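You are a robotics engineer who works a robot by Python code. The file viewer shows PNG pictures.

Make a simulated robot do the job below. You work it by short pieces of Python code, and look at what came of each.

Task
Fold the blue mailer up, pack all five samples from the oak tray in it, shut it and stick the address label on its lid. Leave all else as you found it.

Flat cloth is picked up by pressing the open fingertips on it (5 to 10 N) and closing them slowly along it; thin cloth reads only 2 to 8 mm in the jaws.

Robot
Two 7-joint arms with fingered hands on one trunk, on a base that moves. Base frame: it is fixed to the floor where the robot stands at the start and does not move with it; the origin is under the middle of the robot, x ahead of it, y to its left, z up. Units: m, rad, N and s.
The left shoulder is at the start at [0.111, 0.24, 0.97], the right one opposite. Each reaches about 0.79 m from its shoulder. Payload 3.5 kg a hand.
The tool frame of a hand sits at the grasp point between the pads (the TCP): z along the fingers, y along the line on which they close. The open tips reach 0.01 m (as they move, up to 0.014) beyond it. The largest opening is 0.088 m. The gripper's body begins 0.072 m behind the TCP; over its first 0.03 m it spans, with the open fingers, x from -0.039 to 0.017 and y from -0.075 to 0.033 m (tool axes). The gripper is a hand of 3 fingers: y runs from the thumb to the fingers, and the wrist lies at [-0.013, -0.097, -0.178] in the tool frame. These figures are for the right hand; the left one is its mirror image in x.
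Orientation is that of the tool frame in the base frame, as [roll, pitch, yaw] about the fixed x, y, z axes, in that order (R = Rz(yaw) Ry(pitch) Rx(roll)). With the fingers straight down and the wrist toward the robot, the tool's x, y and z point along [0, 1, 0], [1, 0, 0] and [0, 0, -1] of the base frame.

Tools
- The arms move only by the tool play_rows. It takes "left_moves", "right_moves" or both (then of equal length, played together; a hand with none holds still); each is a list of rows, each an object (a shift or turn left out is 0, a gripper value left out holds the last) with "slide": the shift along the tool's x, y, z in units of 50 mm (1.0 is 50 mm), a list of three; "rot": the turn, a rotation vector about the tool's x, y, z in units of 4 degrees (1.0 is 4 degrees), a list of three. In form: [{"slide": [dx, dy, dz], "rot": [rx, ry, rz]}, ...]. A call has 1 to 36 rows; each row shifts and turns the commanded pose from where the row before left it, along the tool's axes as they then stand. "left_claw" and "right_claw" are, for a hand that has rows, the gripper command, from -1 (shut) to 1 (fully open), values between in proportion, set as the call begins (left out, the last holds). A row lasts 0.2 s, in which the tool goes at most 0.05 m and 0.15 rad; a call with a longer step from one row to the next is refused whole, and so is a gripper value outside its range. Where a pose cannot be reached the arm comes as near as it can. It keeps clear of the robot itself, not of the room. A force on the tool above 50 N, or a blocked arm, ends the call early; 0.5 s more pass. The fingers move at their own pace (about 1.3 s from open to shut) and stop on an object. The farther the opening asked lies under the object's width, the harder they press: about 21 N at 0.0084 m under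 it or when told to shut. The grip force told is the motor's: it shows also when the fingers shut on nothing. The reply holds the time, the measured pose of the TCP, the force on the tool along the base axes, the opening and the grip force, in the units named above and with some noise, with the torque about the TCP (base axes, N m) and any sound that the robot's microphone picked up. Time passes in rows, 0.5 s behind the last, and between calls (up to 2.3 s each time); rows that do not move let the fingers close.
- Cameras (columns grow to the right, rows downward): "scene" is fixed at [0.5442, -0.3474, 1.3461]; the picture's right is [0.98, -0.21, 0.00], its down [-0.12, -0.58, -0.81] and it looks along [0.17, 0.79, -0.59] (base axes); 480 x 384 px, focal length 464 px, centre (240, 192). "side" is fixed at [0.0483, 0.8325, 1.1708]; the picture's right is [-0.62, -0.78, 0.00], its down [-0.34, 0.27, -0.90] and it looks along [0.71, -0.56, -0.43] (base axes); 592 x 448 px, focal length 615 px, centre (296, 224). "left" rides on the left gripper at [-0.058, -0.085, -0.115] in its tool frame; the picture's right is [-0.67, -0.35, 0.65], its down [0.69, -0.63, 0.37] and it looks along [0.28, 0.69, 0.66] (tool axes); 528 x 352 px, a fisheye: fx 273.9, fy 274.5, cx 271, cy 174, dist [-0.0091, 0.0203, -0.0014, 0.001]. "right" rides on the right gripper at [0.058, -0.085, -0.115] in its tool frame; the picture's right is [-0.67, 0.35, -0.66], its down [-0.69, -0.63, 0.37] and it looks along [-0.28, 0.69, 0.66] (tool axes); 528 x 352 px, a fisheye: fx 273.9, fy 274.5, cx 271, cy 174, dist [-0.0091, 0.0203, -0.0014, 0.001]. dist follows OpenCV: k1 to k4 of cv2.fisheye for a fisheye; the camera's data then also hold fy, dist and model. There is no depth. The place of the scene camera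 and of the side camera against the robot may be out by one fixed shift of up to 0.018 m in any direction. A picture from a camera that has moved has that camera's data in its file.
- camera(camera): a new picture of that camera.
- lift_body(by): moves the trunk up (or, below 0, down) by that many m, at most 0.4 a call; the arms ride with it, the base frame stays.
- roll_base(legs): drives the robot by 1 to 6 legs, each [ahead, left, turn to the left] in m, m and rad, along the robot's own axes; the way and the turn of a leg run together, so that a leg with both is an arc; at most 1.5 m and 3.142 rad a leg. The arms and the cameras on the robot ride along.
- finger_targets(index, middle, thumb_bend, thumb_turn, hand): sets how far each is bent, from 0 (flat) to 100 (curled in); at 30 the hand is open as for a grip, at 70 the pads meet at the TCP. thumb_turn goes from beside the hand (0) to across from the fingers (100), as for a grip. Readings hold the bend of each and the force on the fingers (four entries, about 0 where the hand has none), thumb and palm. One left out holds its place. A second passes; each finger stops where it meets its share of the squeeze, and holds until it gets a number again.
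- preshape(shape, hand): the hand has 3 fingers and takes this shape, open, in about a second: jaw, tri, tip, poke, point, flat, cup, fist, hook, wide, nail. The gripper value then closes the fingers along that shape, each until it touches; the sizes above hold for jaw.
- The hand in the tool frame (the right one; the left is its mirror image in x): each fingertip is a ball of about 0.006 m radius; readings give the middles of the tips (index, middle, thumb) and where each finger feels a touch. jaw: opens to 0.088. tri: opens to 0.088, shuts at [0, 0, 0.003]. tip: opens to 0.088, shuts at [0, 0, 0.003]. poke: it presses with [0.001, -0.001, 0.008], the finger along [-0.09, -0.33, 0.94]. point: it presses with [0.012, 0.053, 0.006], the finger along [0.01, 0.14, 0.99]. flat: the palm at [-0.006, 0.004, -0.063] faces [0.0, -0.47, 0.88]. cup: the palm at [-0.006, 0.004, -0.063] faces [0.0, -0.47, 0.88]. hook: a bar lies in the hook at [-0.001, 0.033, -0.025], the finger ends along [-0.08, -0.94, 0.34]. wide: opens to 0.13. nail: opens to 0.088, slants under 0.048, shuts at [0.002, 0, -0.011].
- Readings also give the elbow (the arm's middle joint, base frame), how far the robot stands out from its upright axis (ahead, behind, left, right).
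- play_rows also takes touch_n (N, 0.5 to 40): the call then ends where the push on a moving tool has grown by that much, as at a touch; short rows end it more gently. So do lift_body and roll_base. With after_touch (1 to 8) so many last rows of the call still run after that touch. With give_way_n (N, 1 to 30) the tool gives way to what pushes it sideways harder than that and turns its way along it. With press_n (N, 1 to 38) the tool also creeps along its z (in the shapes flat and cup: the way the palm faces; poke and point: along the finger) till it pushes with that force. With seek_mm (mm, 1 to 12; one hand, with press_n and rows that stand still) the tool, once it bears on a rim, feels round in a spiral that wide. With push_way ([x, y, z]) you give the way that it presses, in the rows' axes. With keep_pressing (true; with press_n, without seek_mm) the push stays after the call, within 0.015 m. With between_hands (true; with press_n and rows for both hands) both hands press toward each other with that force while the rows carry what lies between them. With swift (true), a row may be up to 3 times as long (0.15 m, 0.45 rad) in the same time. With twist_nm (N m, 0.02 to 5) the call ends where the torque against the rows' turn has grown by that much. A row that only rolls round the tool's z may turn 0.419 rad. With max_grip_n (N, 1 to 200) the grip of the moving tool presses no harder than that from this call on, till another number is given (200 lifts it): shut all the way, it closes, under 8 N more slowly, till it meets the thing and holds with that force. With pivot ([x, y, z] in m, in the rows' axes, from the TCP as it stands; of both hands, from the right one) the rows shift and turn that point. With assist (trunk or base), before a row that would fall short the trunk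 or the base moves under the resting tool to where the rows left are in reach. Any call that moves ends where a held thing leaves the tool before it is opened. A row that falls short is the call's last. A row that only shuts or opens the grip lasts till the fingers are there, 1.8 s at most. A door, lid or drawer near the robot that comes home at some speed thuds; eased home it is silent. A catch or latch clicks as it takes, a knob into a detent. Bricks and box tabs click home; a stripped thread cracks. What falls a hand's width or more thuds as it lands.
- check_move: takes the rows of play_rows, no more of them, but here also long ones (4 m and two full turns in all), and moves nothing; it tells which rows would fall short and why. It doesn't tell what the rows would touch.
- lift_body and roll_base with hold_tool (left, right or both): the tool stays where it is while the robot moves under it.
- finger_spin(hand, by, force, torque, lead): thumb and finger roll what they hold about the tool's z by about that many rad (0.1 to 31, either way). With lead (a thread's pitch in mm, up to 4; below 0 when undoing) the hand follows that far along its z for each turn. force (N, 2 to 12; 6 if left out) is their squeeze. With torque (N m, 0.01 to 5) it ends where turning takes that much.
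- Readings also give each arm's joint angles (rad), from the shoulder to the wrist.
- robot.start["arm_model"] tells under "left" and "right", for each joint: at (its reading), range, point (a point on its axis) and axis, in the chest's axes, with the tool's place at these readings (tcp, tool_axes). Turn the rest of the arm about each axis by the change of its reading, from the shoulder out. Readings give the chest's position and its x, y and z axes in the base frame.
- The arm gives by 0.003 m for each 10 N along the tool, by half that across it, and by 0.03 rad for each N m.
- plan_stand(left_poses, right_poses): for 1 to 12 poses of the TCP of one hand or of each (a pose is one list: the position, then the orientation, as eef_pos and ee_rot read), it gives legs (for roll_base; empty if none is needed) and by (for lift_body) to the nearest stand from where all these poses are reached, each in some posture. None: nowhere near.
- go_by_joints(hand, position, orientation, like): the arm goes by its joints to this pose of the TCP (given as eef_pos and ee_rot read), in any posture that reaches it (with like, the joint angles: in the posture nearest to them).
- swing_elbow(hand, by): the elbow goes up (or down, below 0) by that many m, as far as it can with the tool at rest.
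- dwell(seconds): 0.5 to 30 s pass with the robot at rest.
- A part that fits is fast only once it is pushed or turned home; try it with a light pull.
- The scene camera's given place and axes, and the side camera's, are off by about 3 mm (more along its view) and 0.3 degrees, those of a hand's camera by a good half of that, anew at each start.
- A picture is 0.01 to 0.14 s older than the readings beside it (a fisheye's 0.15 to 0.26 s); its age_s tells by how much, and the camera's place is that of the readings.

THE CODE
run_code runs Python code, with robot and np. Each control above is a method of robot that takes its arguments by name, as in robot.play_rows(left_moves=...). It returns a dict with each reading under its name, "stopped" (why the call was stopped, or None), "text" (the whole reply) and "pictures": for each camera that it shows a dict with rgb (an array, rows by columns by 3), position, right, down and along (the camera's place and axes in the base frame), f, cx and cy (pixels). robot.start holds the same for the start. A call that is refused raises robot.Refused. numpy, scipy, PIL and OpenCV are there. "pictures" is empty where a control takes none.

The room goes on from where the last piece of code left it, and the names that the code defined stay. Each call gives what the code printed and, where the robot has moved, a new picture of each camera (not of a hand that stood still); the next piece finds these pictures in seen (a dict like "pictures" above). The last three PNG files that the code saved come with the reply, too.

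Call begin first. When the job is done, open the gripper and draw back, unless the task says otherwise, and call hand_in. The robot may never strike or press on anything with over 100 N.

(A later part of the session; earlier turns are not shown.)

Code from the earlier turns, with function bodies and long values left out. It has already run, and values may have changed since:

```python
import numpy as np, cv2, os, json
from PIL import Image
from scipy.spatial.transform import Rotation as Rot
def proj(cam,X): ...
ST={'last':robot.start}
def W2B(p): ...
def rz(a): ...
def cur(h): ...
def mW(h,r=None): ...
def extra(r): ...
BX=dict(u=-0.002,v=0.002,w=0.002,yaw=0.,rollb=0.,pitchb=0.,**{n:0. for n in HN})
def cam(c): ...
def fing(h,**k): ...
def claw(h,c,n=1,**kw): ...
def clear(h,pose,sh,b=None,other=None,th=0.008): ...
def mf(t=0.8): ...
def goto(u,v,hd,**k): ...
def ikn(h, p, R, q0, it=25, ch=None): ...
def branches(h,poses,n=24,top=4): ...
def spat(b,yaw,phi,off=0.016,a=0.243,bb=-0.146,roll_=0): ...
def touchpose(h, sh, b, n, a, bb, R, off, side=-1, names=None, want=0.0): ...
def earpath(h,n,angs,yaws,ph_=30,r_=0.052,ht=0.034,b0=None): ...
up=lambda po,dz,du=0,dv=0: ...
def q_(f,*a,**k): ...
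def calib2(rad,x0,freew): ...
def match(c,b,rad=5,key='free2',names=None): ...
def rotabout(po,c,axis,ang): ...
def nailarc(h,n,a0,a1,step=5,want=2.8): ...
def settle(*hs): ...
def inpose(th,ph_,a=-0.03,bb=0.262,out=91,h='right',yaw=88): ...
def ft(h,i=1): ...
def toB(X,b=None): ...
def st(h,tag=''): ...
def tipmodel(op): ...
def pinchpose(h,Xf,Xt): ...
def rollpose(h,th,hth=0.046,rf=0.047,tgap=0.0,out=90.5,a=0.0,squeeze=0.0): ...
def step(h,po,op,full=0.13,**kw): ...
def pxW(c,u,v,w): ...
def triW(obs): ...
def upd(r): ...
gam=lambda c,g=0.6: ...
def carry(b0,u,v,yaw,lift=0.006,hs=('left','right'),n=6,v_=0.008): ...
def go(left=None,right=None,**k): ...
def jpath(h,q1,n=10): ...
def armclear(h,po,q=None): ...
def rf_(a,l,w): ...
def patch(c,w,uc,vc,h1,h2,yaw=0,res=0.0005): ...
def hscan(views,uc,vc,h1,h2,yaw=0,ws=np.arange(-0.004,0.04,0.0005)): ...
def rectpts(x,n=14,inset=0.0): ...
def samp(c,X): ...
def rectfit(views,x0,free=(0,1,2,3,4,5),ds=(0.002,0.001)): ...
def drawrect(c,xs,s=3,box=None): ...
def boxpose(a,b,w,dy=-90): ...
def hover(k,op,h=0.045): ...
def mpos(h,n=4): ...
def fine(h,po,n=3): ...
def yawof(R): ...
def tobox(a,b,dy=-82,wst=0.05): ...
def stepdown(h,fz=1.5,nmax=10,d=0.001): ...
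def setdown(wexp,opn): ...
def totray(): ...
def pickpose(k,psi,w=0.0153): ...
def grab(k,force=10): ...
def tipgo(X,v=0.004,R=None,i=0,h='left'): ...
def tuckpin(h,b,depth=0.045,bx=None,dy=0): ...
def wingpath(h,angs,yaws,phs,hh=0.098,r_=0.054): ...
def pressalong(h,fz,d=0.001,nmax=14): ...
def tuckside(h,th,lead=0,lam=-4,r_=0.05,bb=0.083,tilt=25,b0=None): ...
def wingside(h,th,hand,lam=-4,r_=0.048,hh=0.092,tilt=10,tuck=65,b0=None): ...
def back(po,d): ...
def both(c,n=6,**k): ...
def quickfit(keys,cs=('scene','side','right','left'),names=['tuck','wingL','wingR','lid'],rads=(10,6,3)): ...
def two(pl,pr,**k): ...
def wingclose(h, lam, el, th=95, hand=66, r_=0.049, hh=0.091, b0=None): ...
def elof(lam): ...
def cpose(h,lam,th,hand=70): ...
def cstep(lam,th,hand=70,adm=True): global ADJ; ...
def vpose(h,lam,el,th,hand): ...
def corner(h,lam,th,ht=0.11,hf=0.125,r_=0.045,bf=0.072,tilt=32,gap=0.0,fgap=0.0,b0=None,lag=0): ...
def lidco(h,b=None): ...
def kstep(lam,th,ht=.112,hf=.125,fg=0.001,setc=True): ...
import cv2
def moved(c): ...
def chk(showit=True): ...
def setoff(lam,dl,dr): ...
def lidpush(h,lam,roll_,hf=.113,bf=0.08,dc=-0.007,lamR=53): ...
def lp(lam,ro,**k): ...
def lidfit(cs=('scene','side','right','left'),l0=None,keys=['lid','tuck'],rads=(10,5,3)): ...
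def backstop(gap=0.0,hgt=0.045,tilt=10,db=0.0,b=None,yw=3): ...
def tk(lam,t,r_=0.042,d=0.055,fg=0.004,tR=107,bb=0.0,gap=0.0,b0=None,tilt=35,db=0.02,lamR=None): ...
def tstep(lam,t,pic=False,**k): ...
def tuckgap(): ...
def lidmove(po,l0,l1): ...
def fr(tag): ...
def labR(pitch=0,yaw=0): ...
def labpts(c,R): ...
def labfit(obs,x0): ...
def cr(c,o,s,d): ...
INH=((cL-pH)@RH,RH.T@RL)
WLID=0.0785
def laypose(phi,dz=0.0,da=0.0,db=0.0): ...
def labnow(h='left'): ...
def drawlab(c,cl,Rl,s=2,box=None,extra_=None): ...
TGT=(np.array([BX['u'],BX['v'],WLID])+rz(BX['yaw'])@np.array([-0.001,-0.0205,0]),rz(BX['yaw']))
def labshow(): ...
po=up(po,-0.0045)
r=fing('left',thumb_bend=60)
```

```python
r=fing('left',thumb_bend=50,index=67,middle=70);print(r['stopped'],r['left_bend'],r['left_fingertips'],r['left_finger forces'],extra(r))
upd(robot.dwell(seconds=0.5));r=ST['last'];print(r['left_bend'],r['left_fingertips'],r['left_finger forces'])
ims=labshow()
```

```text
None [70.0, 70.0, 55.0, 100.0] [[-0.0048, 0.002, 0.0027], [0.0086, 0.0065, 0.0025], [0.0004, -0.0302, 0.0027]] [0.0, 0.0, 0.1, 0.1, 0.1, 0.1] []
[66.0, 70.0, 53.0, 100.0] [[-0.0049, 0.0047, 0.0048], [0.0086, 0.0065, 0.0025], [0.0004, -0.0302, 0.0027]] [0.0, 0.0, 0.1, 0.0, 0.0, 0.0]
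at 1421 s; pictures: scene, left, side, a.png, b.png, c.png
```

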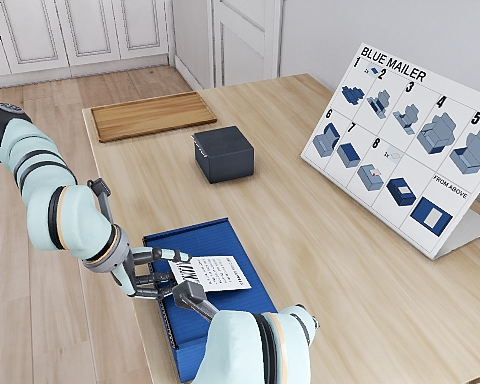

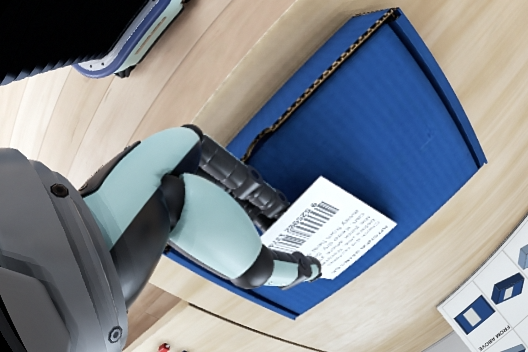

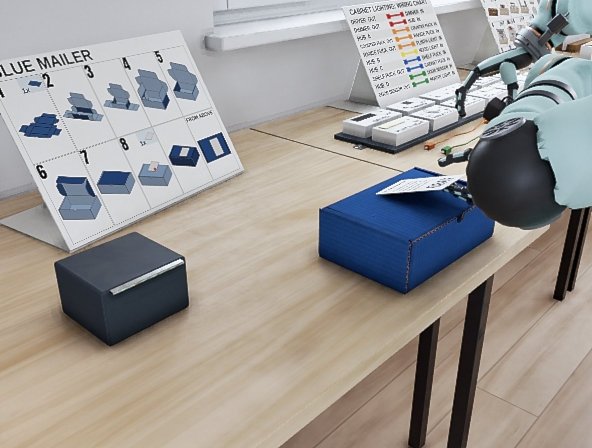

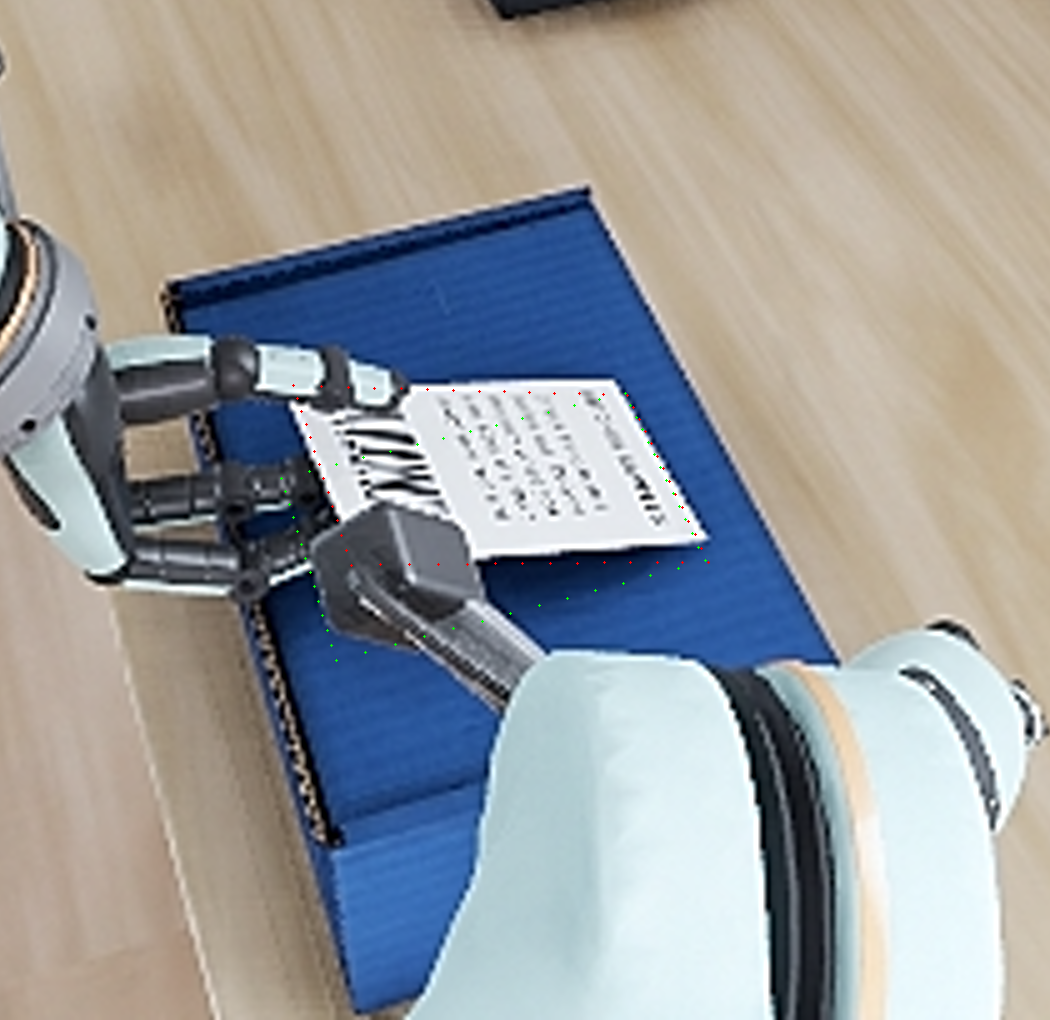

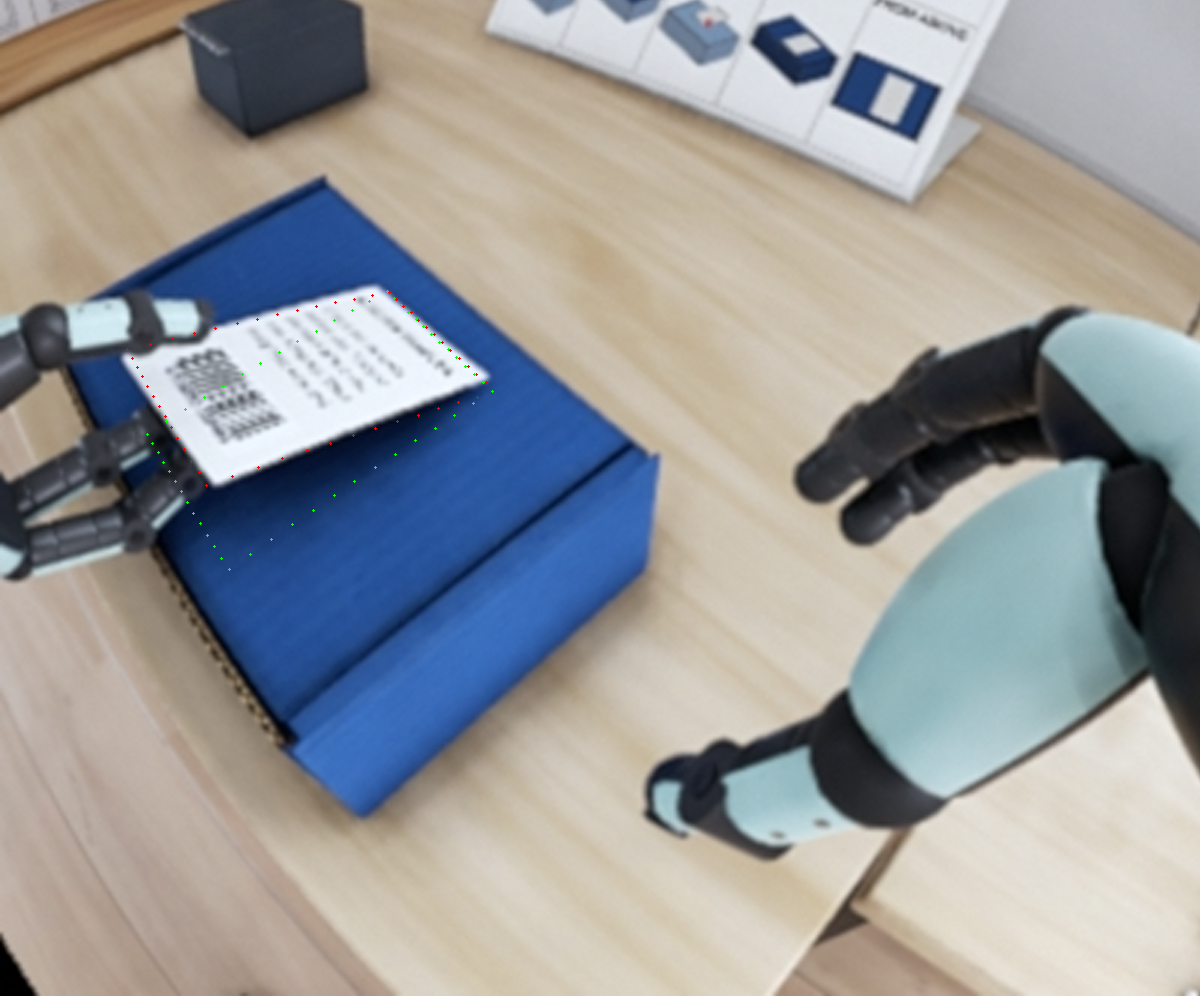

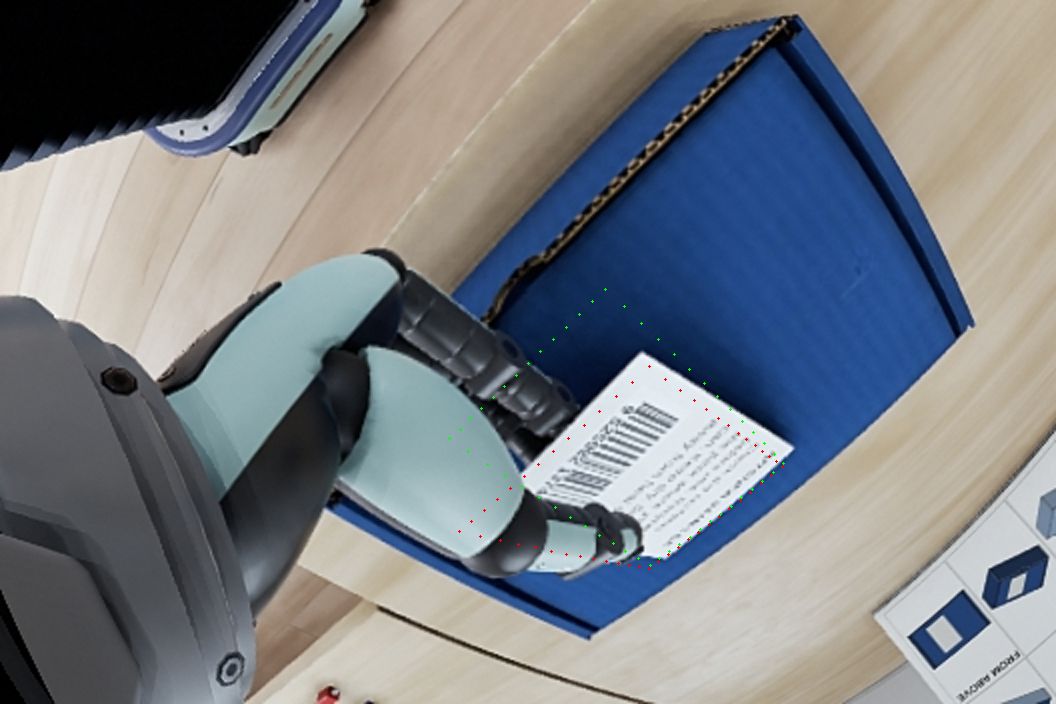

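```python
obs=cr(ims[0],(110,180),5,dict(fl=(617,380),fr=(709,540),nl=(290,391)))+cr(ims[1],(0,20),3,dict(fl=(378,284),fr=(490,376),nr=(217,486),nl=(122,356)))+cr(ims[2],(0,0),2,dict(nl=(642,351),fl=(794,447)))
cl,Rl=labnow()
c2,R2=labfit(obs,np.r_[cl,Rot.from_matrix(Rl).as_rotvec()]);print(c2,np.degrees(Rot.from_matrix(R2).as_euler('xyz')))
P=labpts(c2,R2);Rb=rz(BX['yaw']);print({k:np.round((v-[BX['u'],BX['v'],0])@Rb,4) for k,v in P.items()})
```

```text
res [-0.8  0.2 -0.1  0.2 -0.8  0.5 -0.8  0.8 -0.6  0.2  0.1 -0.4  0.8  1.   0.6  0.3  0.7  0.9]
[-0.0002 -0.0966  0.0959] [-0.057  18.6573  2.0966]
{'nl': array([-0.0537,  0.0178,  0.1142]), 'fl': array([0.055 , 0.0256, 0.0774]), 'fr': array([ 0.0605, -0.0507,  0.0775]), 'nr': array([-0.0482, -0.0585,  0.1143])}
at 1421 s; pictures: none, as the robot has not moved
```

```python
claw('left',-0.88,n=3,max_grip_n=4);r=ST['last'];print(r['left_fingertips'],r['left_finger forces'],mf(0.5)['left'])
claw('left',-1.0,n=5,max_grip_n=4);r=ST['last'];print(r['left_fingertips'],r['left_finger forces'],r['left_gripper_force'],mf(0.5)['left'])
go(left=up(cur('left'),0.008),v=0.003,hold=3)
ims=labshow()
```

```text
[[-0.0048, 0.0079, 0.0031], [0.0094, 0.0091, 0.0028], [0.0009, -0.0097, 0.003]] [0.0, 0.1, 0.0, 0.1, 0.0, 0.0] [ 0.04 -0.15  0.01]
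[[-0.0054, 0.0049, 0.005], [0.0089, 0.0038, 0.0044], [0.0001, -0.0046, 0.0032]] [2.4, 1.9, 0.1, 0.0, 4.2, 0.0] 4.1 [-0.11 -0.37 -0.29]
at 1426 s; pictures: scene, left, side, a.png, b.png, c.png
```

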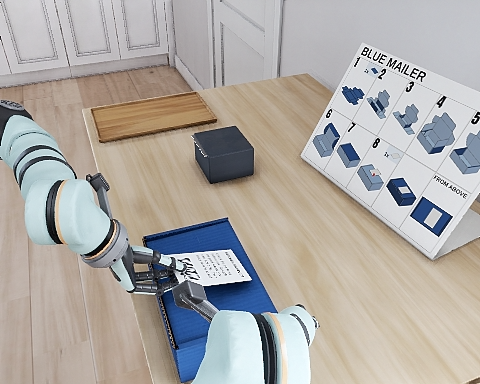

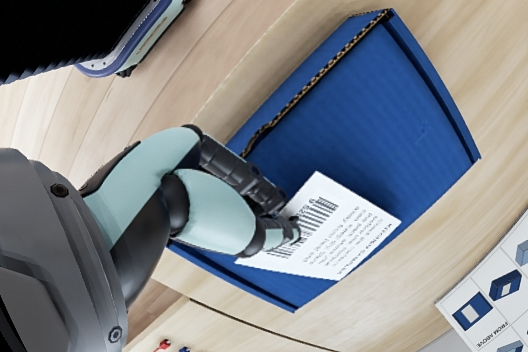

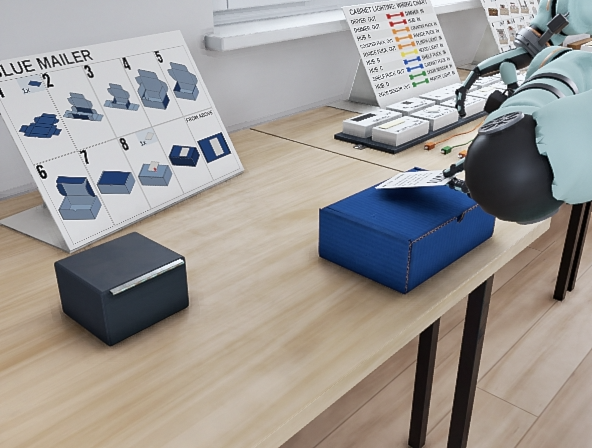

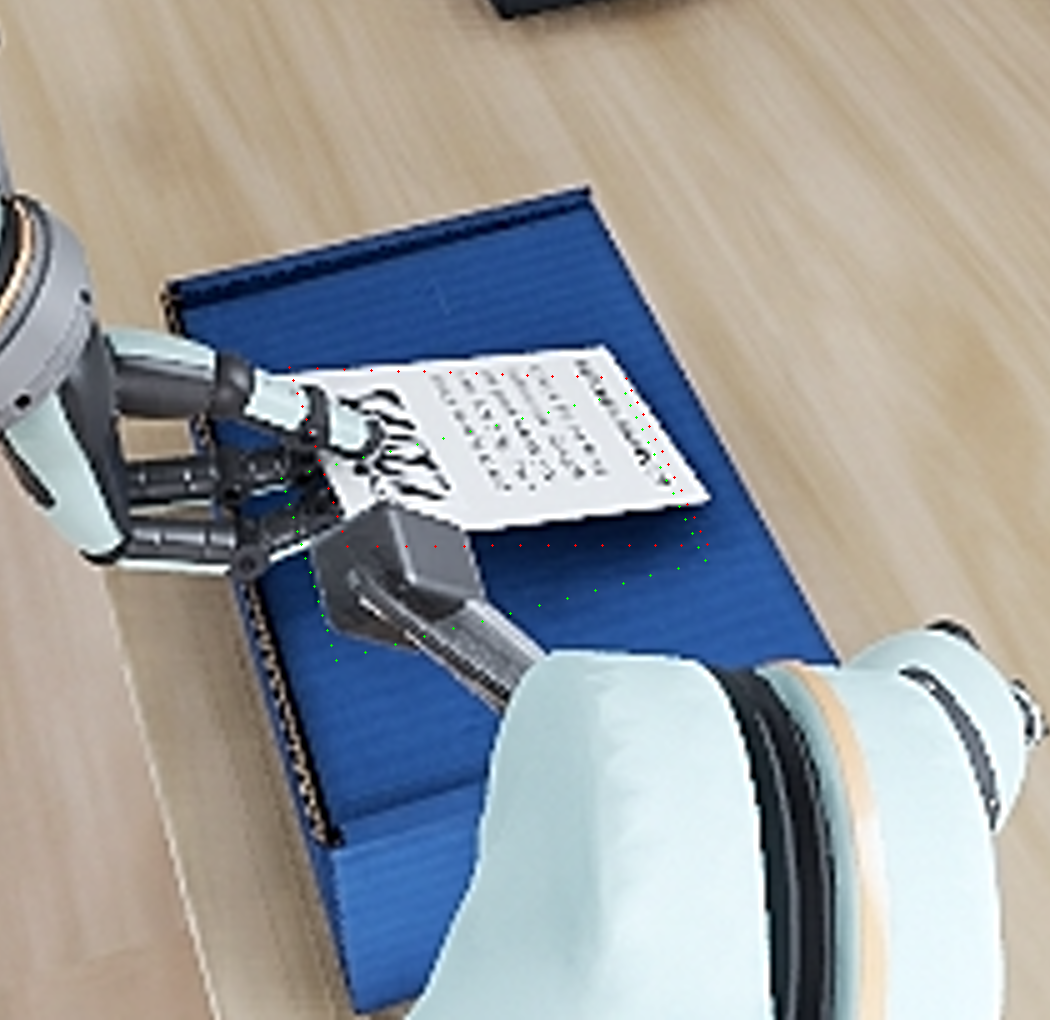

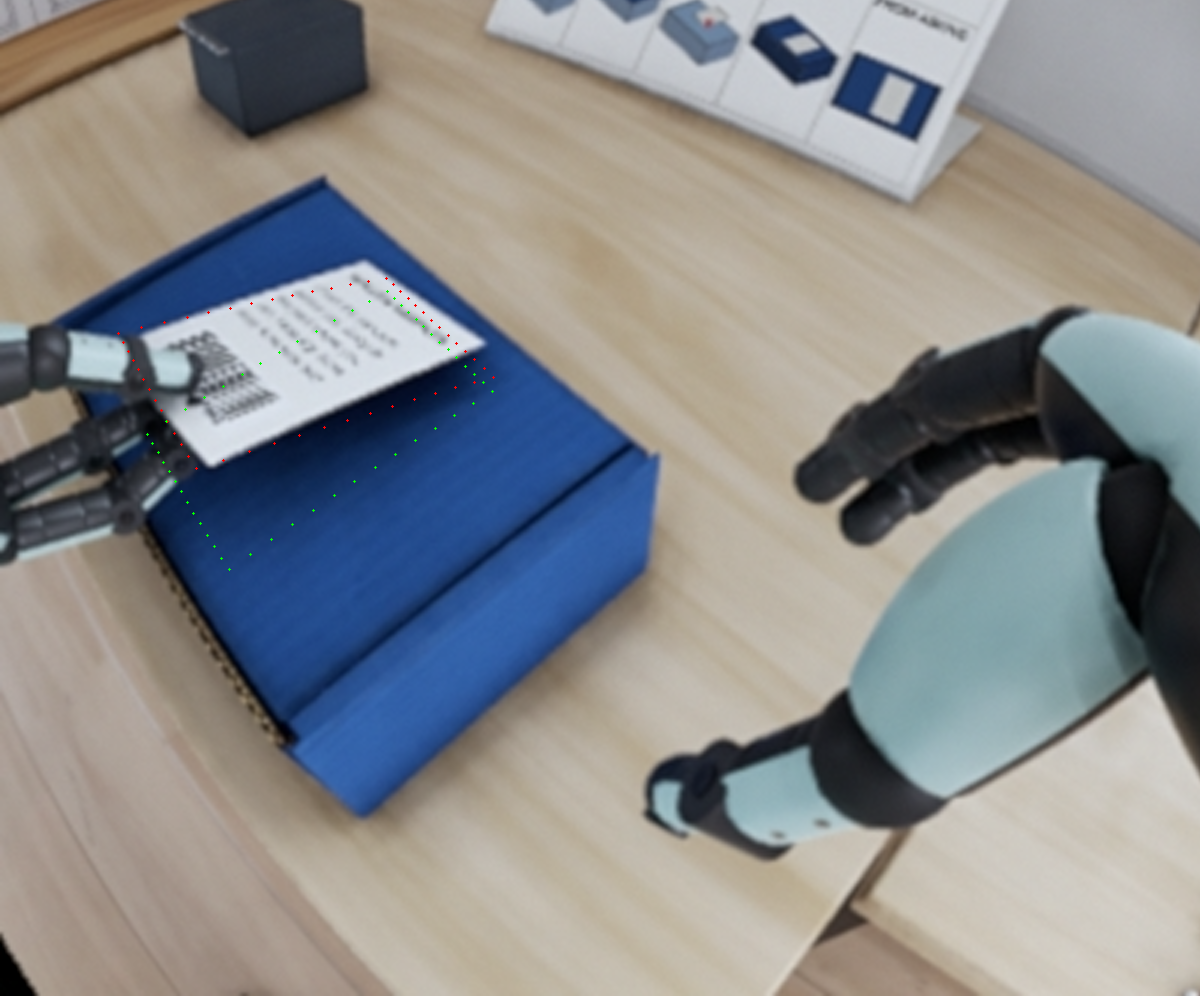

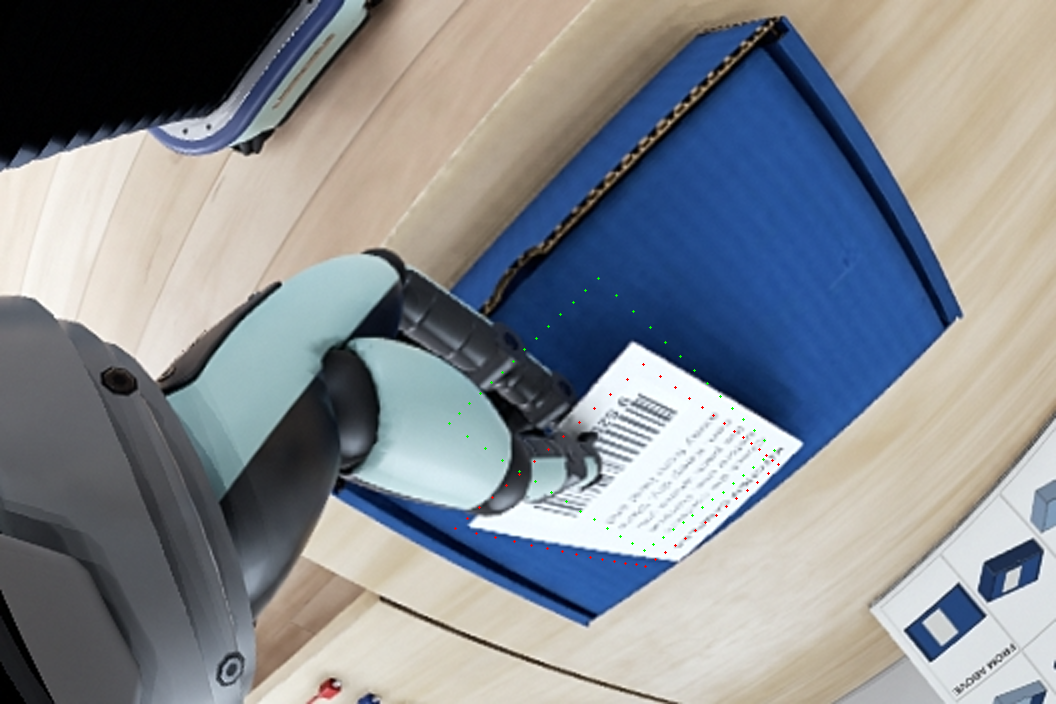

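```python
obs=cr(ims[0],(110,180),5,dict(fl=(605,347),fr=(711,497),nl=(283,376)))+cr(ims[1],(0,20),3,dict(fl=(367,260),fr=(487,343),nr=(210,467)))+cr(ims[2],(0,0),2,dict(nl=(634,341),fl=(803,443),fr=(676,561),nr=(467,526)))
cl,Rl=labnow()
c2,R2=labfit(obs,np.r_[cl,Rot.from_matrix(Rl).as_rotvec()]);print(c2,np.degrees(Rot.from_matrix(R2).as_euler('xyz')))
pH=mpos('left',3)[0];RH=mW('left')[1];INH=((c2-pH)@RH,RH.T@R2);print({k:np.round((v-pH)@RH,4) for k,v in labpts(c2,R2).items()})
WLID=0.0776
for phi in (18,19,20,21):
    po=laypose(phi);print(phi,np.round(po[0],4),np.round(po[1][:,2],3),clear('left',po,-0.88,th=0.012))
print(np.round(cur('left')[0],4),np.round(cur('left')[1][:,2],3))
```

```text
res [ 0.2  0.4 -0.2  0.7 -1.3  0.6 -0.5  0.7 -1.1 -0.  -0.3 -0.8 -0.6  0.9 -0.6  1.3  0.8  0.2  1.4 -1.1]
[-0.0004 -0.0948  0.1062] [-1.3974 16.2437  4.0155]
{'nl': array([-0.0376,  0.0042, -0.0097]), 'fl': array([-0.0471, -0.0055,  0.1045]), 'fr': array([ 0.029 , -0.0086,  0.1106]), 'nr': array([ 0.0386,  0.0011, -0.0036])}
18 [-0.0494 -0.099   0.113 ] [ 0.914 -0.112 -0.39 ] {'front': ('middle', 3.9), 'lid': ('middle', 3.6), 'tuck': ('middle', 4.6)}
19 [-0.0488 -0.0991  0.1148] [ 0.907 -0.111 -0.406] {'front': ('middle', 6.2), 'lid': ('middle', 5.8), 'tuck': ('middle', 6.8)}
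20 [-0.0481 -0.0991  0.1166] [ 0.9   -0.111 -0.422] {'front': ('middle', 8.5), 'lid': ('middle', 8.1), 'tuck': ('middle', 9.1)}
21 [-0.0474 -0.0991  0.1183] [ 0.892 -0.111 -0.438] {'front': ('middle', 10.8), 'lid': ('middle', 10.3), 'tuck': ('middle', 11.3)}
[-0.0472 -0.0988  0.1216] [ 0.932 -0.016 -0.362]
at 1427 s; pictures: scene, side
```

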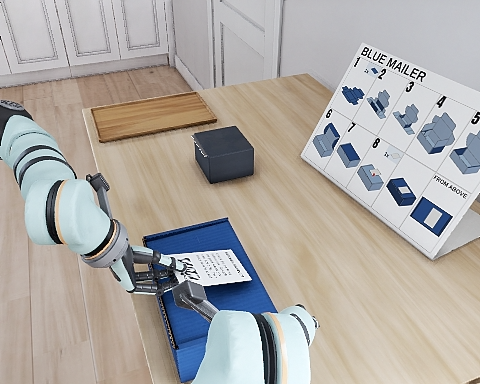

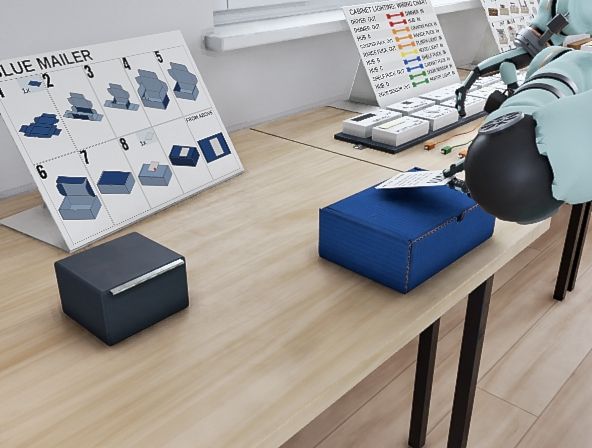

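```python
go(left=laypose(18,0.007),v=0.003,w=0.025,hold=2)
err=laypose(18,0.007)[0]-mpos('left',3)[0];print(err)
po=laypose(18,-0.001);po=(po[0]+[err[0]*0.7,err[1]*0.7,0],po[1])
go(left=po,v=0.002,hold=2);print(mpos('left',3)[0],laypose(18)[0],mf(0.5)['left'])
i0=cam('right')
claw('left',-0.86,n=4,max_grip_n=4);r=ST['last'];print(r['left_fingertips'],r['left_finger forces'],mf(0.5)['left'])
ims=labshow()
```

```text
[ 0.0008 -0.0013  0.0005]
[-0.0504 -0.0975  0.112 ] [-0.0494 -0.099   0.113 ] [-0.15 -0.34 -0.23]
[[-0.0049, 0.0091, 0.0031], [0.0103, 0.009, 0.0036], [-0.0006, -0.0092, 0.0028]] [0.1, 0.0, 0.0, 0.0, 0.1, 0.0] [ 0.04 -0.1  -0.09]
at 1436 s; pictures: scene, left, side, a.png, b.png, c.png
```

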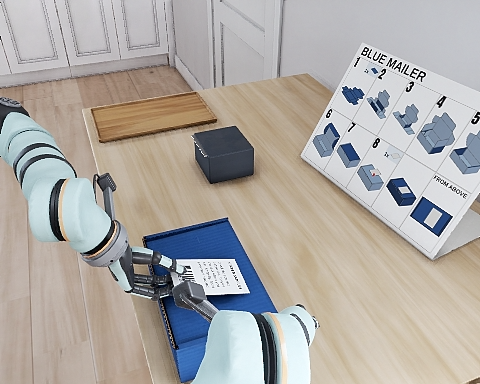

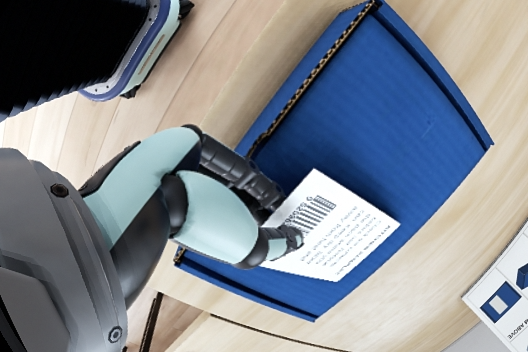

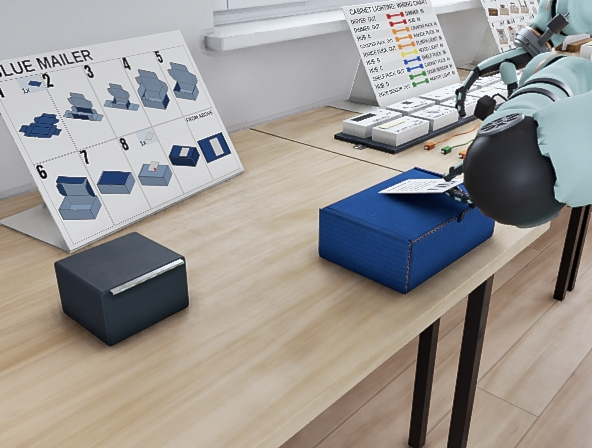

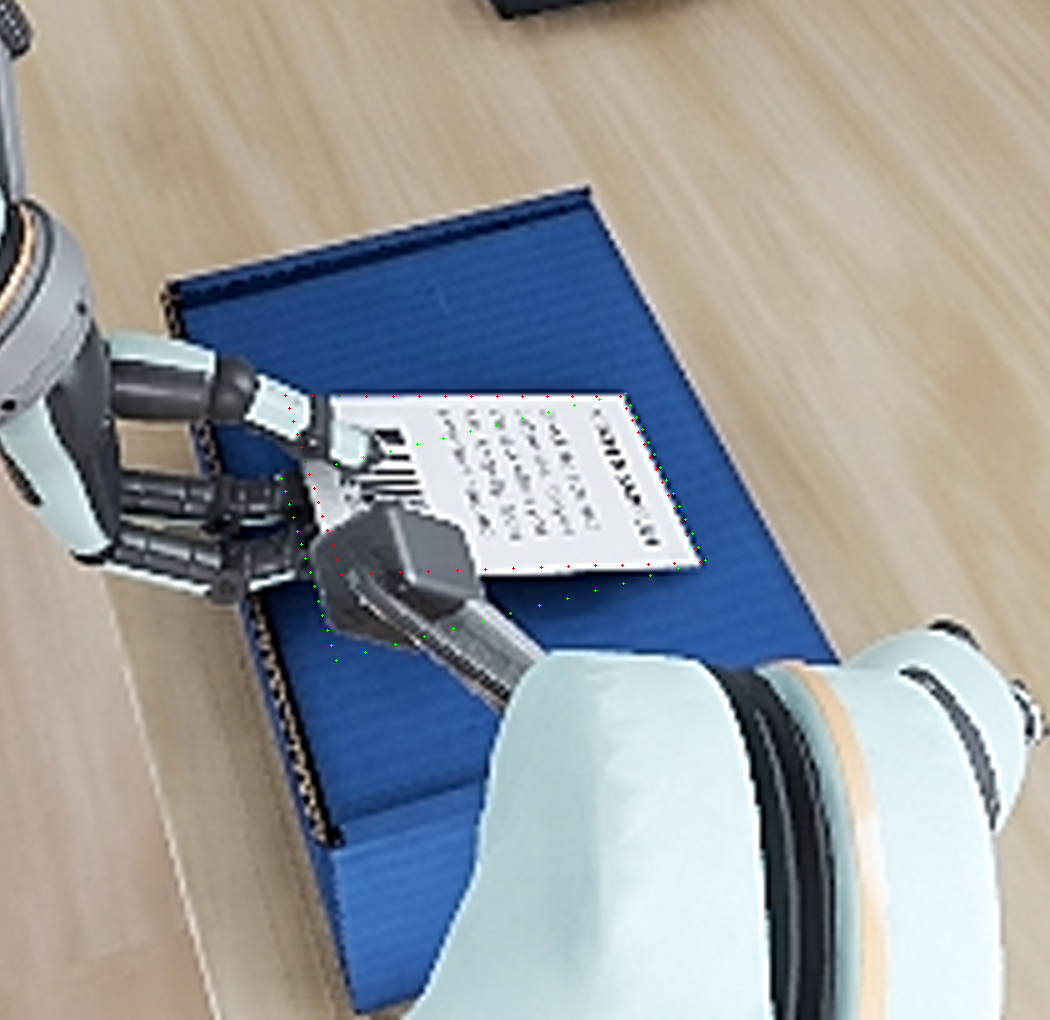

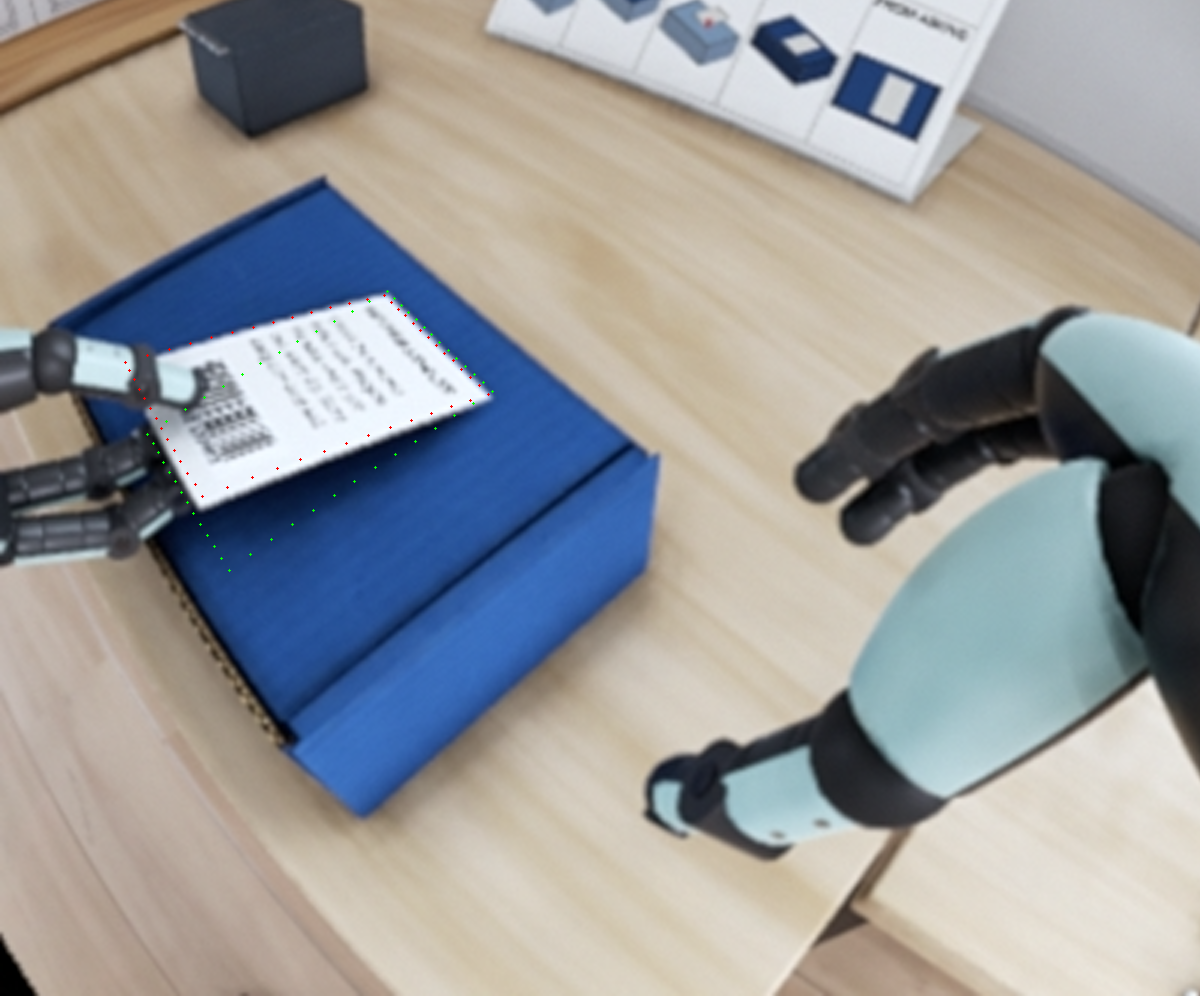

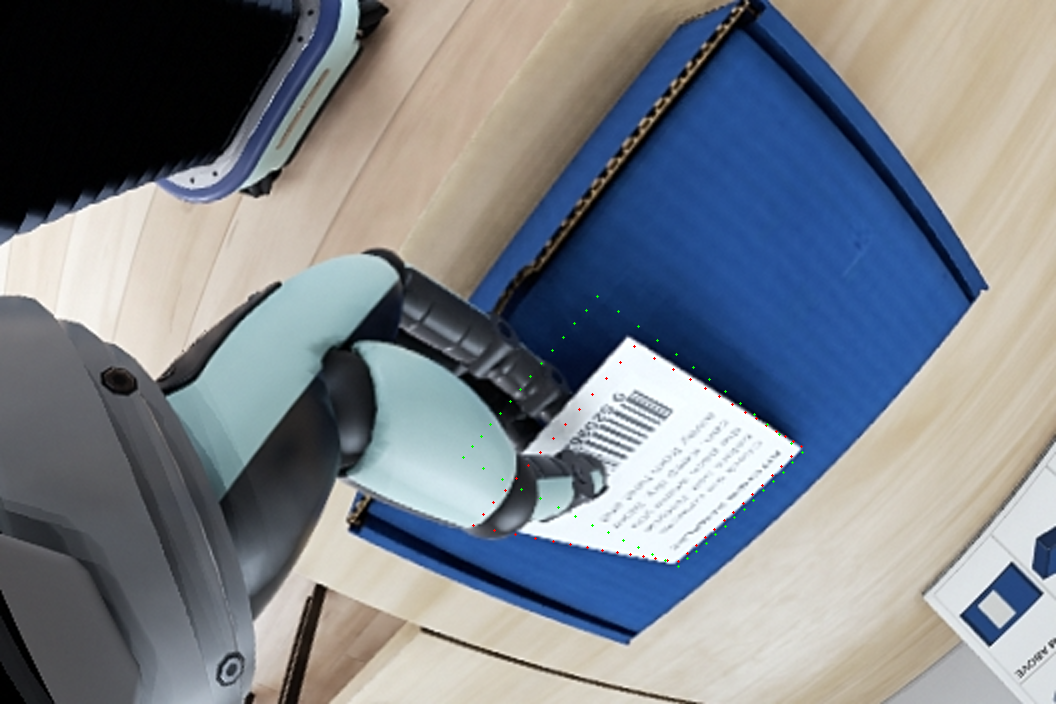

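```python
go(left=up(cur('left'),0.0,-0.005),v=0.002,hold=2);print(mW('left')[0],mf(0.5)['left'])
ims=labshow()
```

```text
[-0.0554 -0.0983  0.1137] [ 0.15  0.24 -0.13]
at 1438 s; pictures: scene, left, side, a.png, b.png, c.png
```

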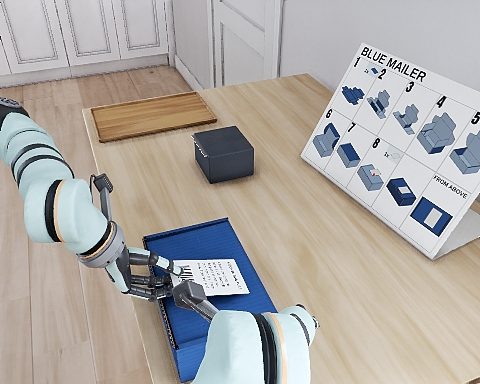

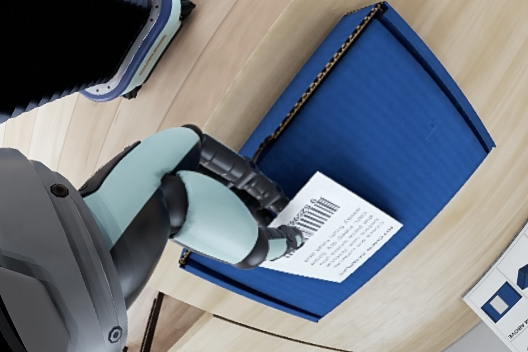

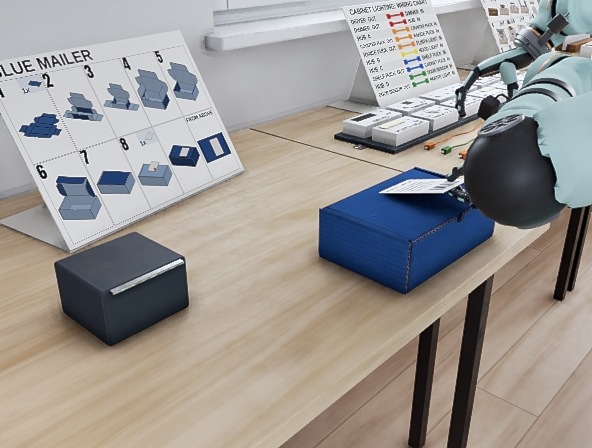

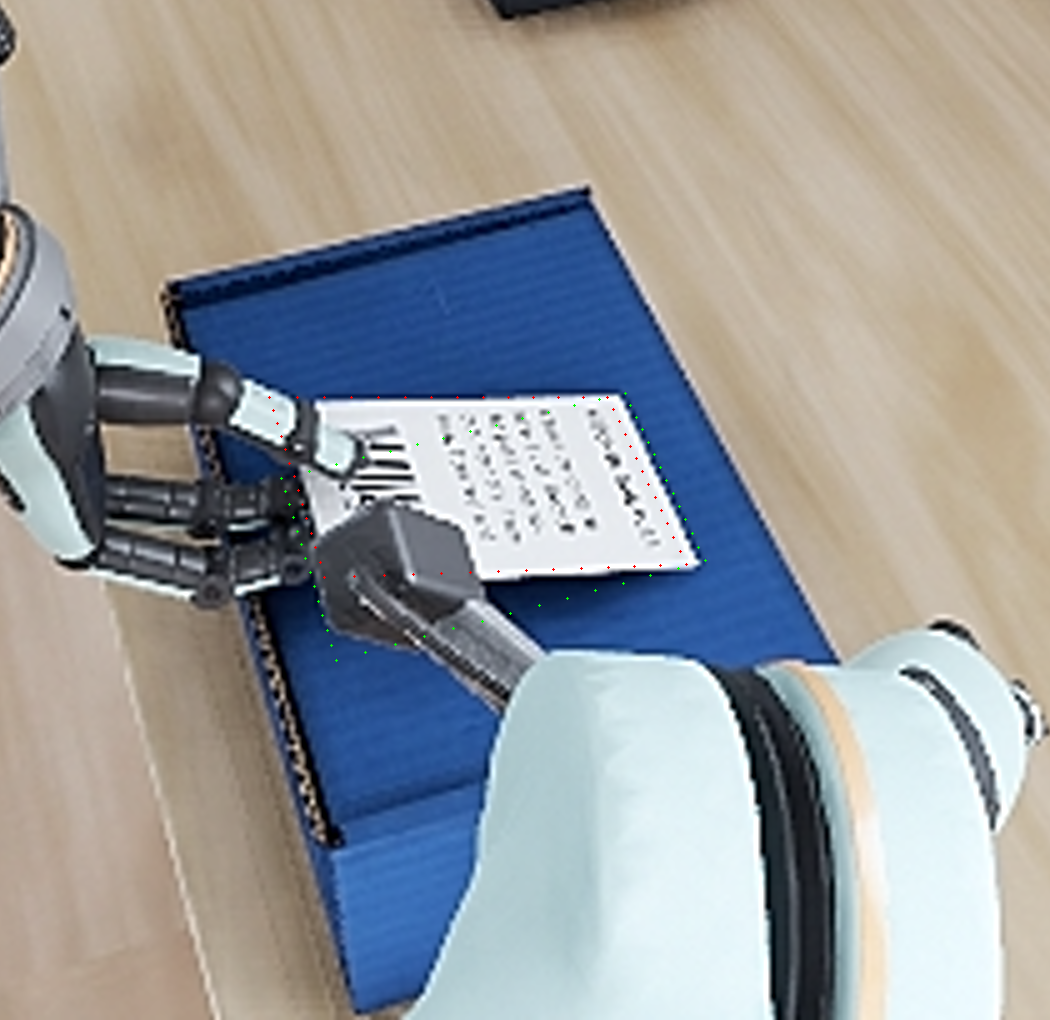

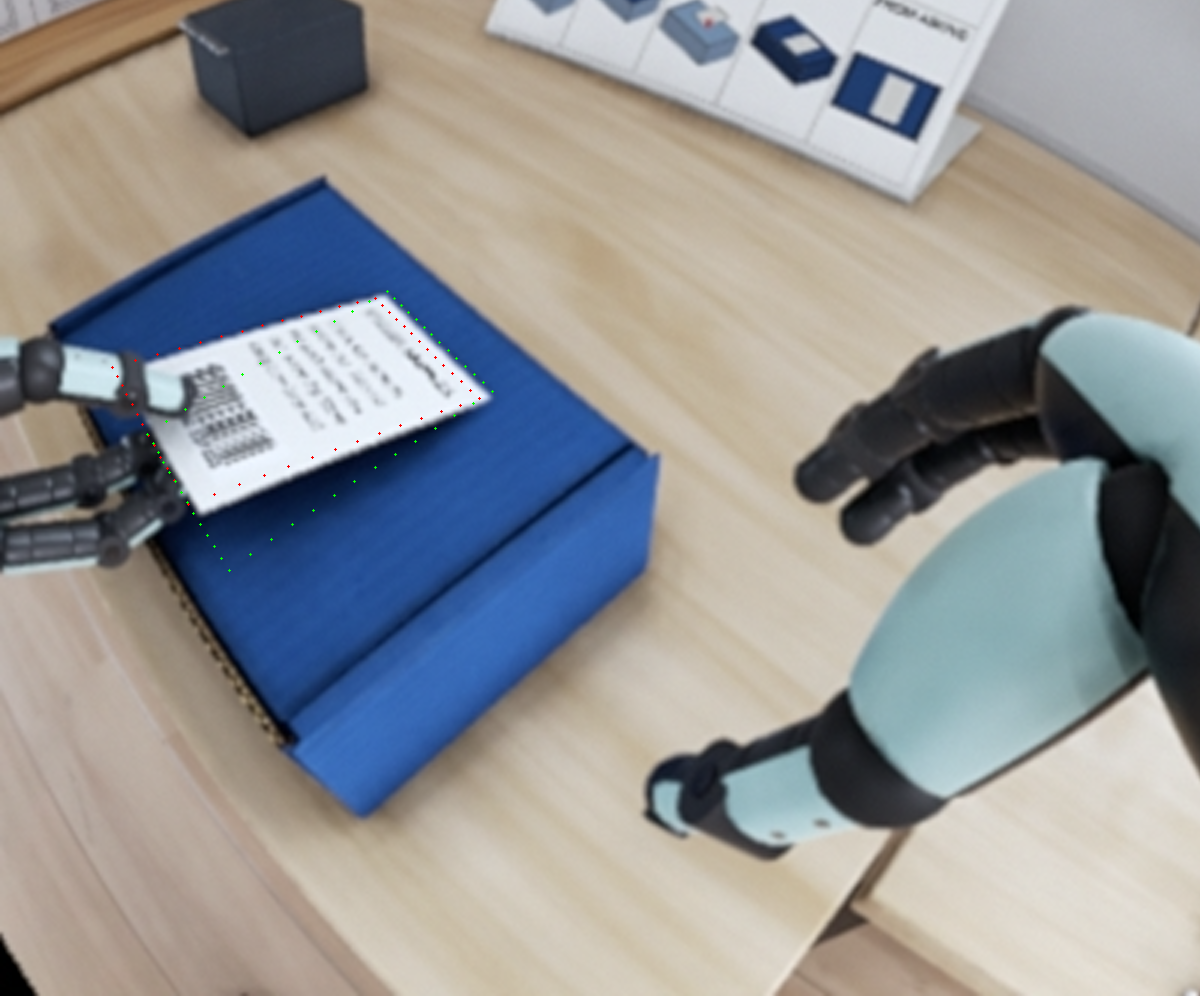

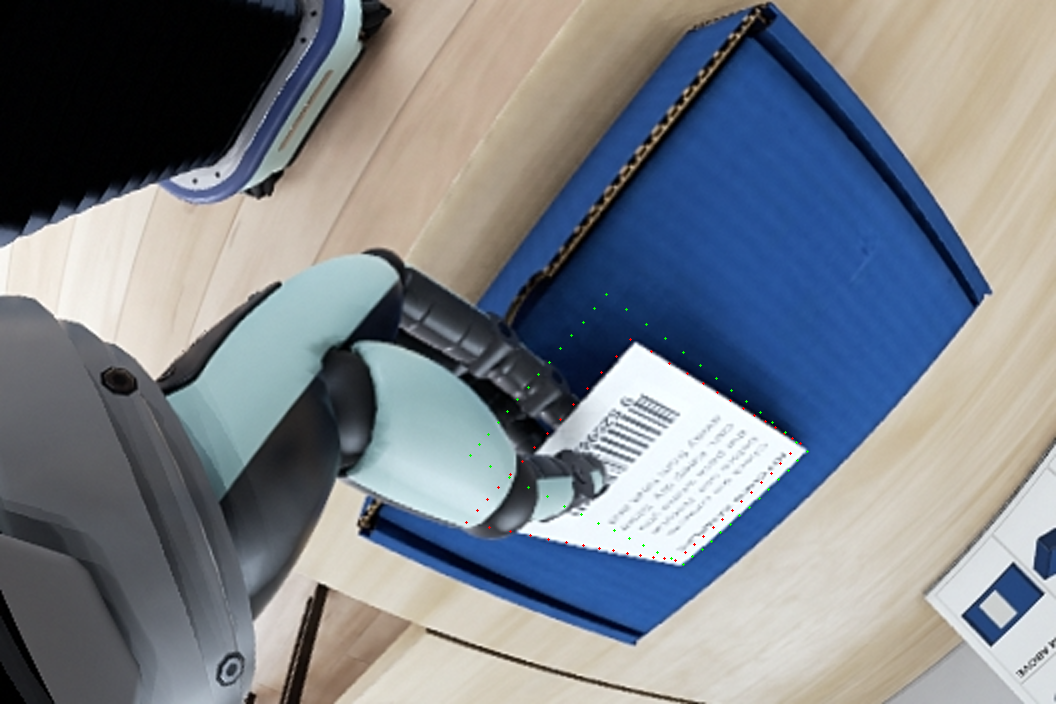

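```python
go(left=up(cur('left'),0.001,-0.03),v=0.005,hold=2);print(mW('left')[0],mf(0.5)['left'])
go(left=up(cur('left'),0.05,-0.02),v=0.015,hold=2)
ims=labshow()
xl2=rectfit(ims,[TGT[0][0],TGT[0][1],BX['yaw'],0.115,0.0765,0.078],free=(0,1,2,5));print(xl2,(np.r_[xl2[:2],0]-[BX['u'],BX['v'],0])@rz(BX['yaw']))
```

```text
[-0.0872 -0.0983  0.1133] [-0.04 -0.33  0.18]
[-0.0045 -0.1002 -3.3647  0.115   0.0765  0.0777] [-0.0008 -0.0202  0.    ]
at 1441 s; pictures: scene, left, side, a.png, b.png, c.png
```

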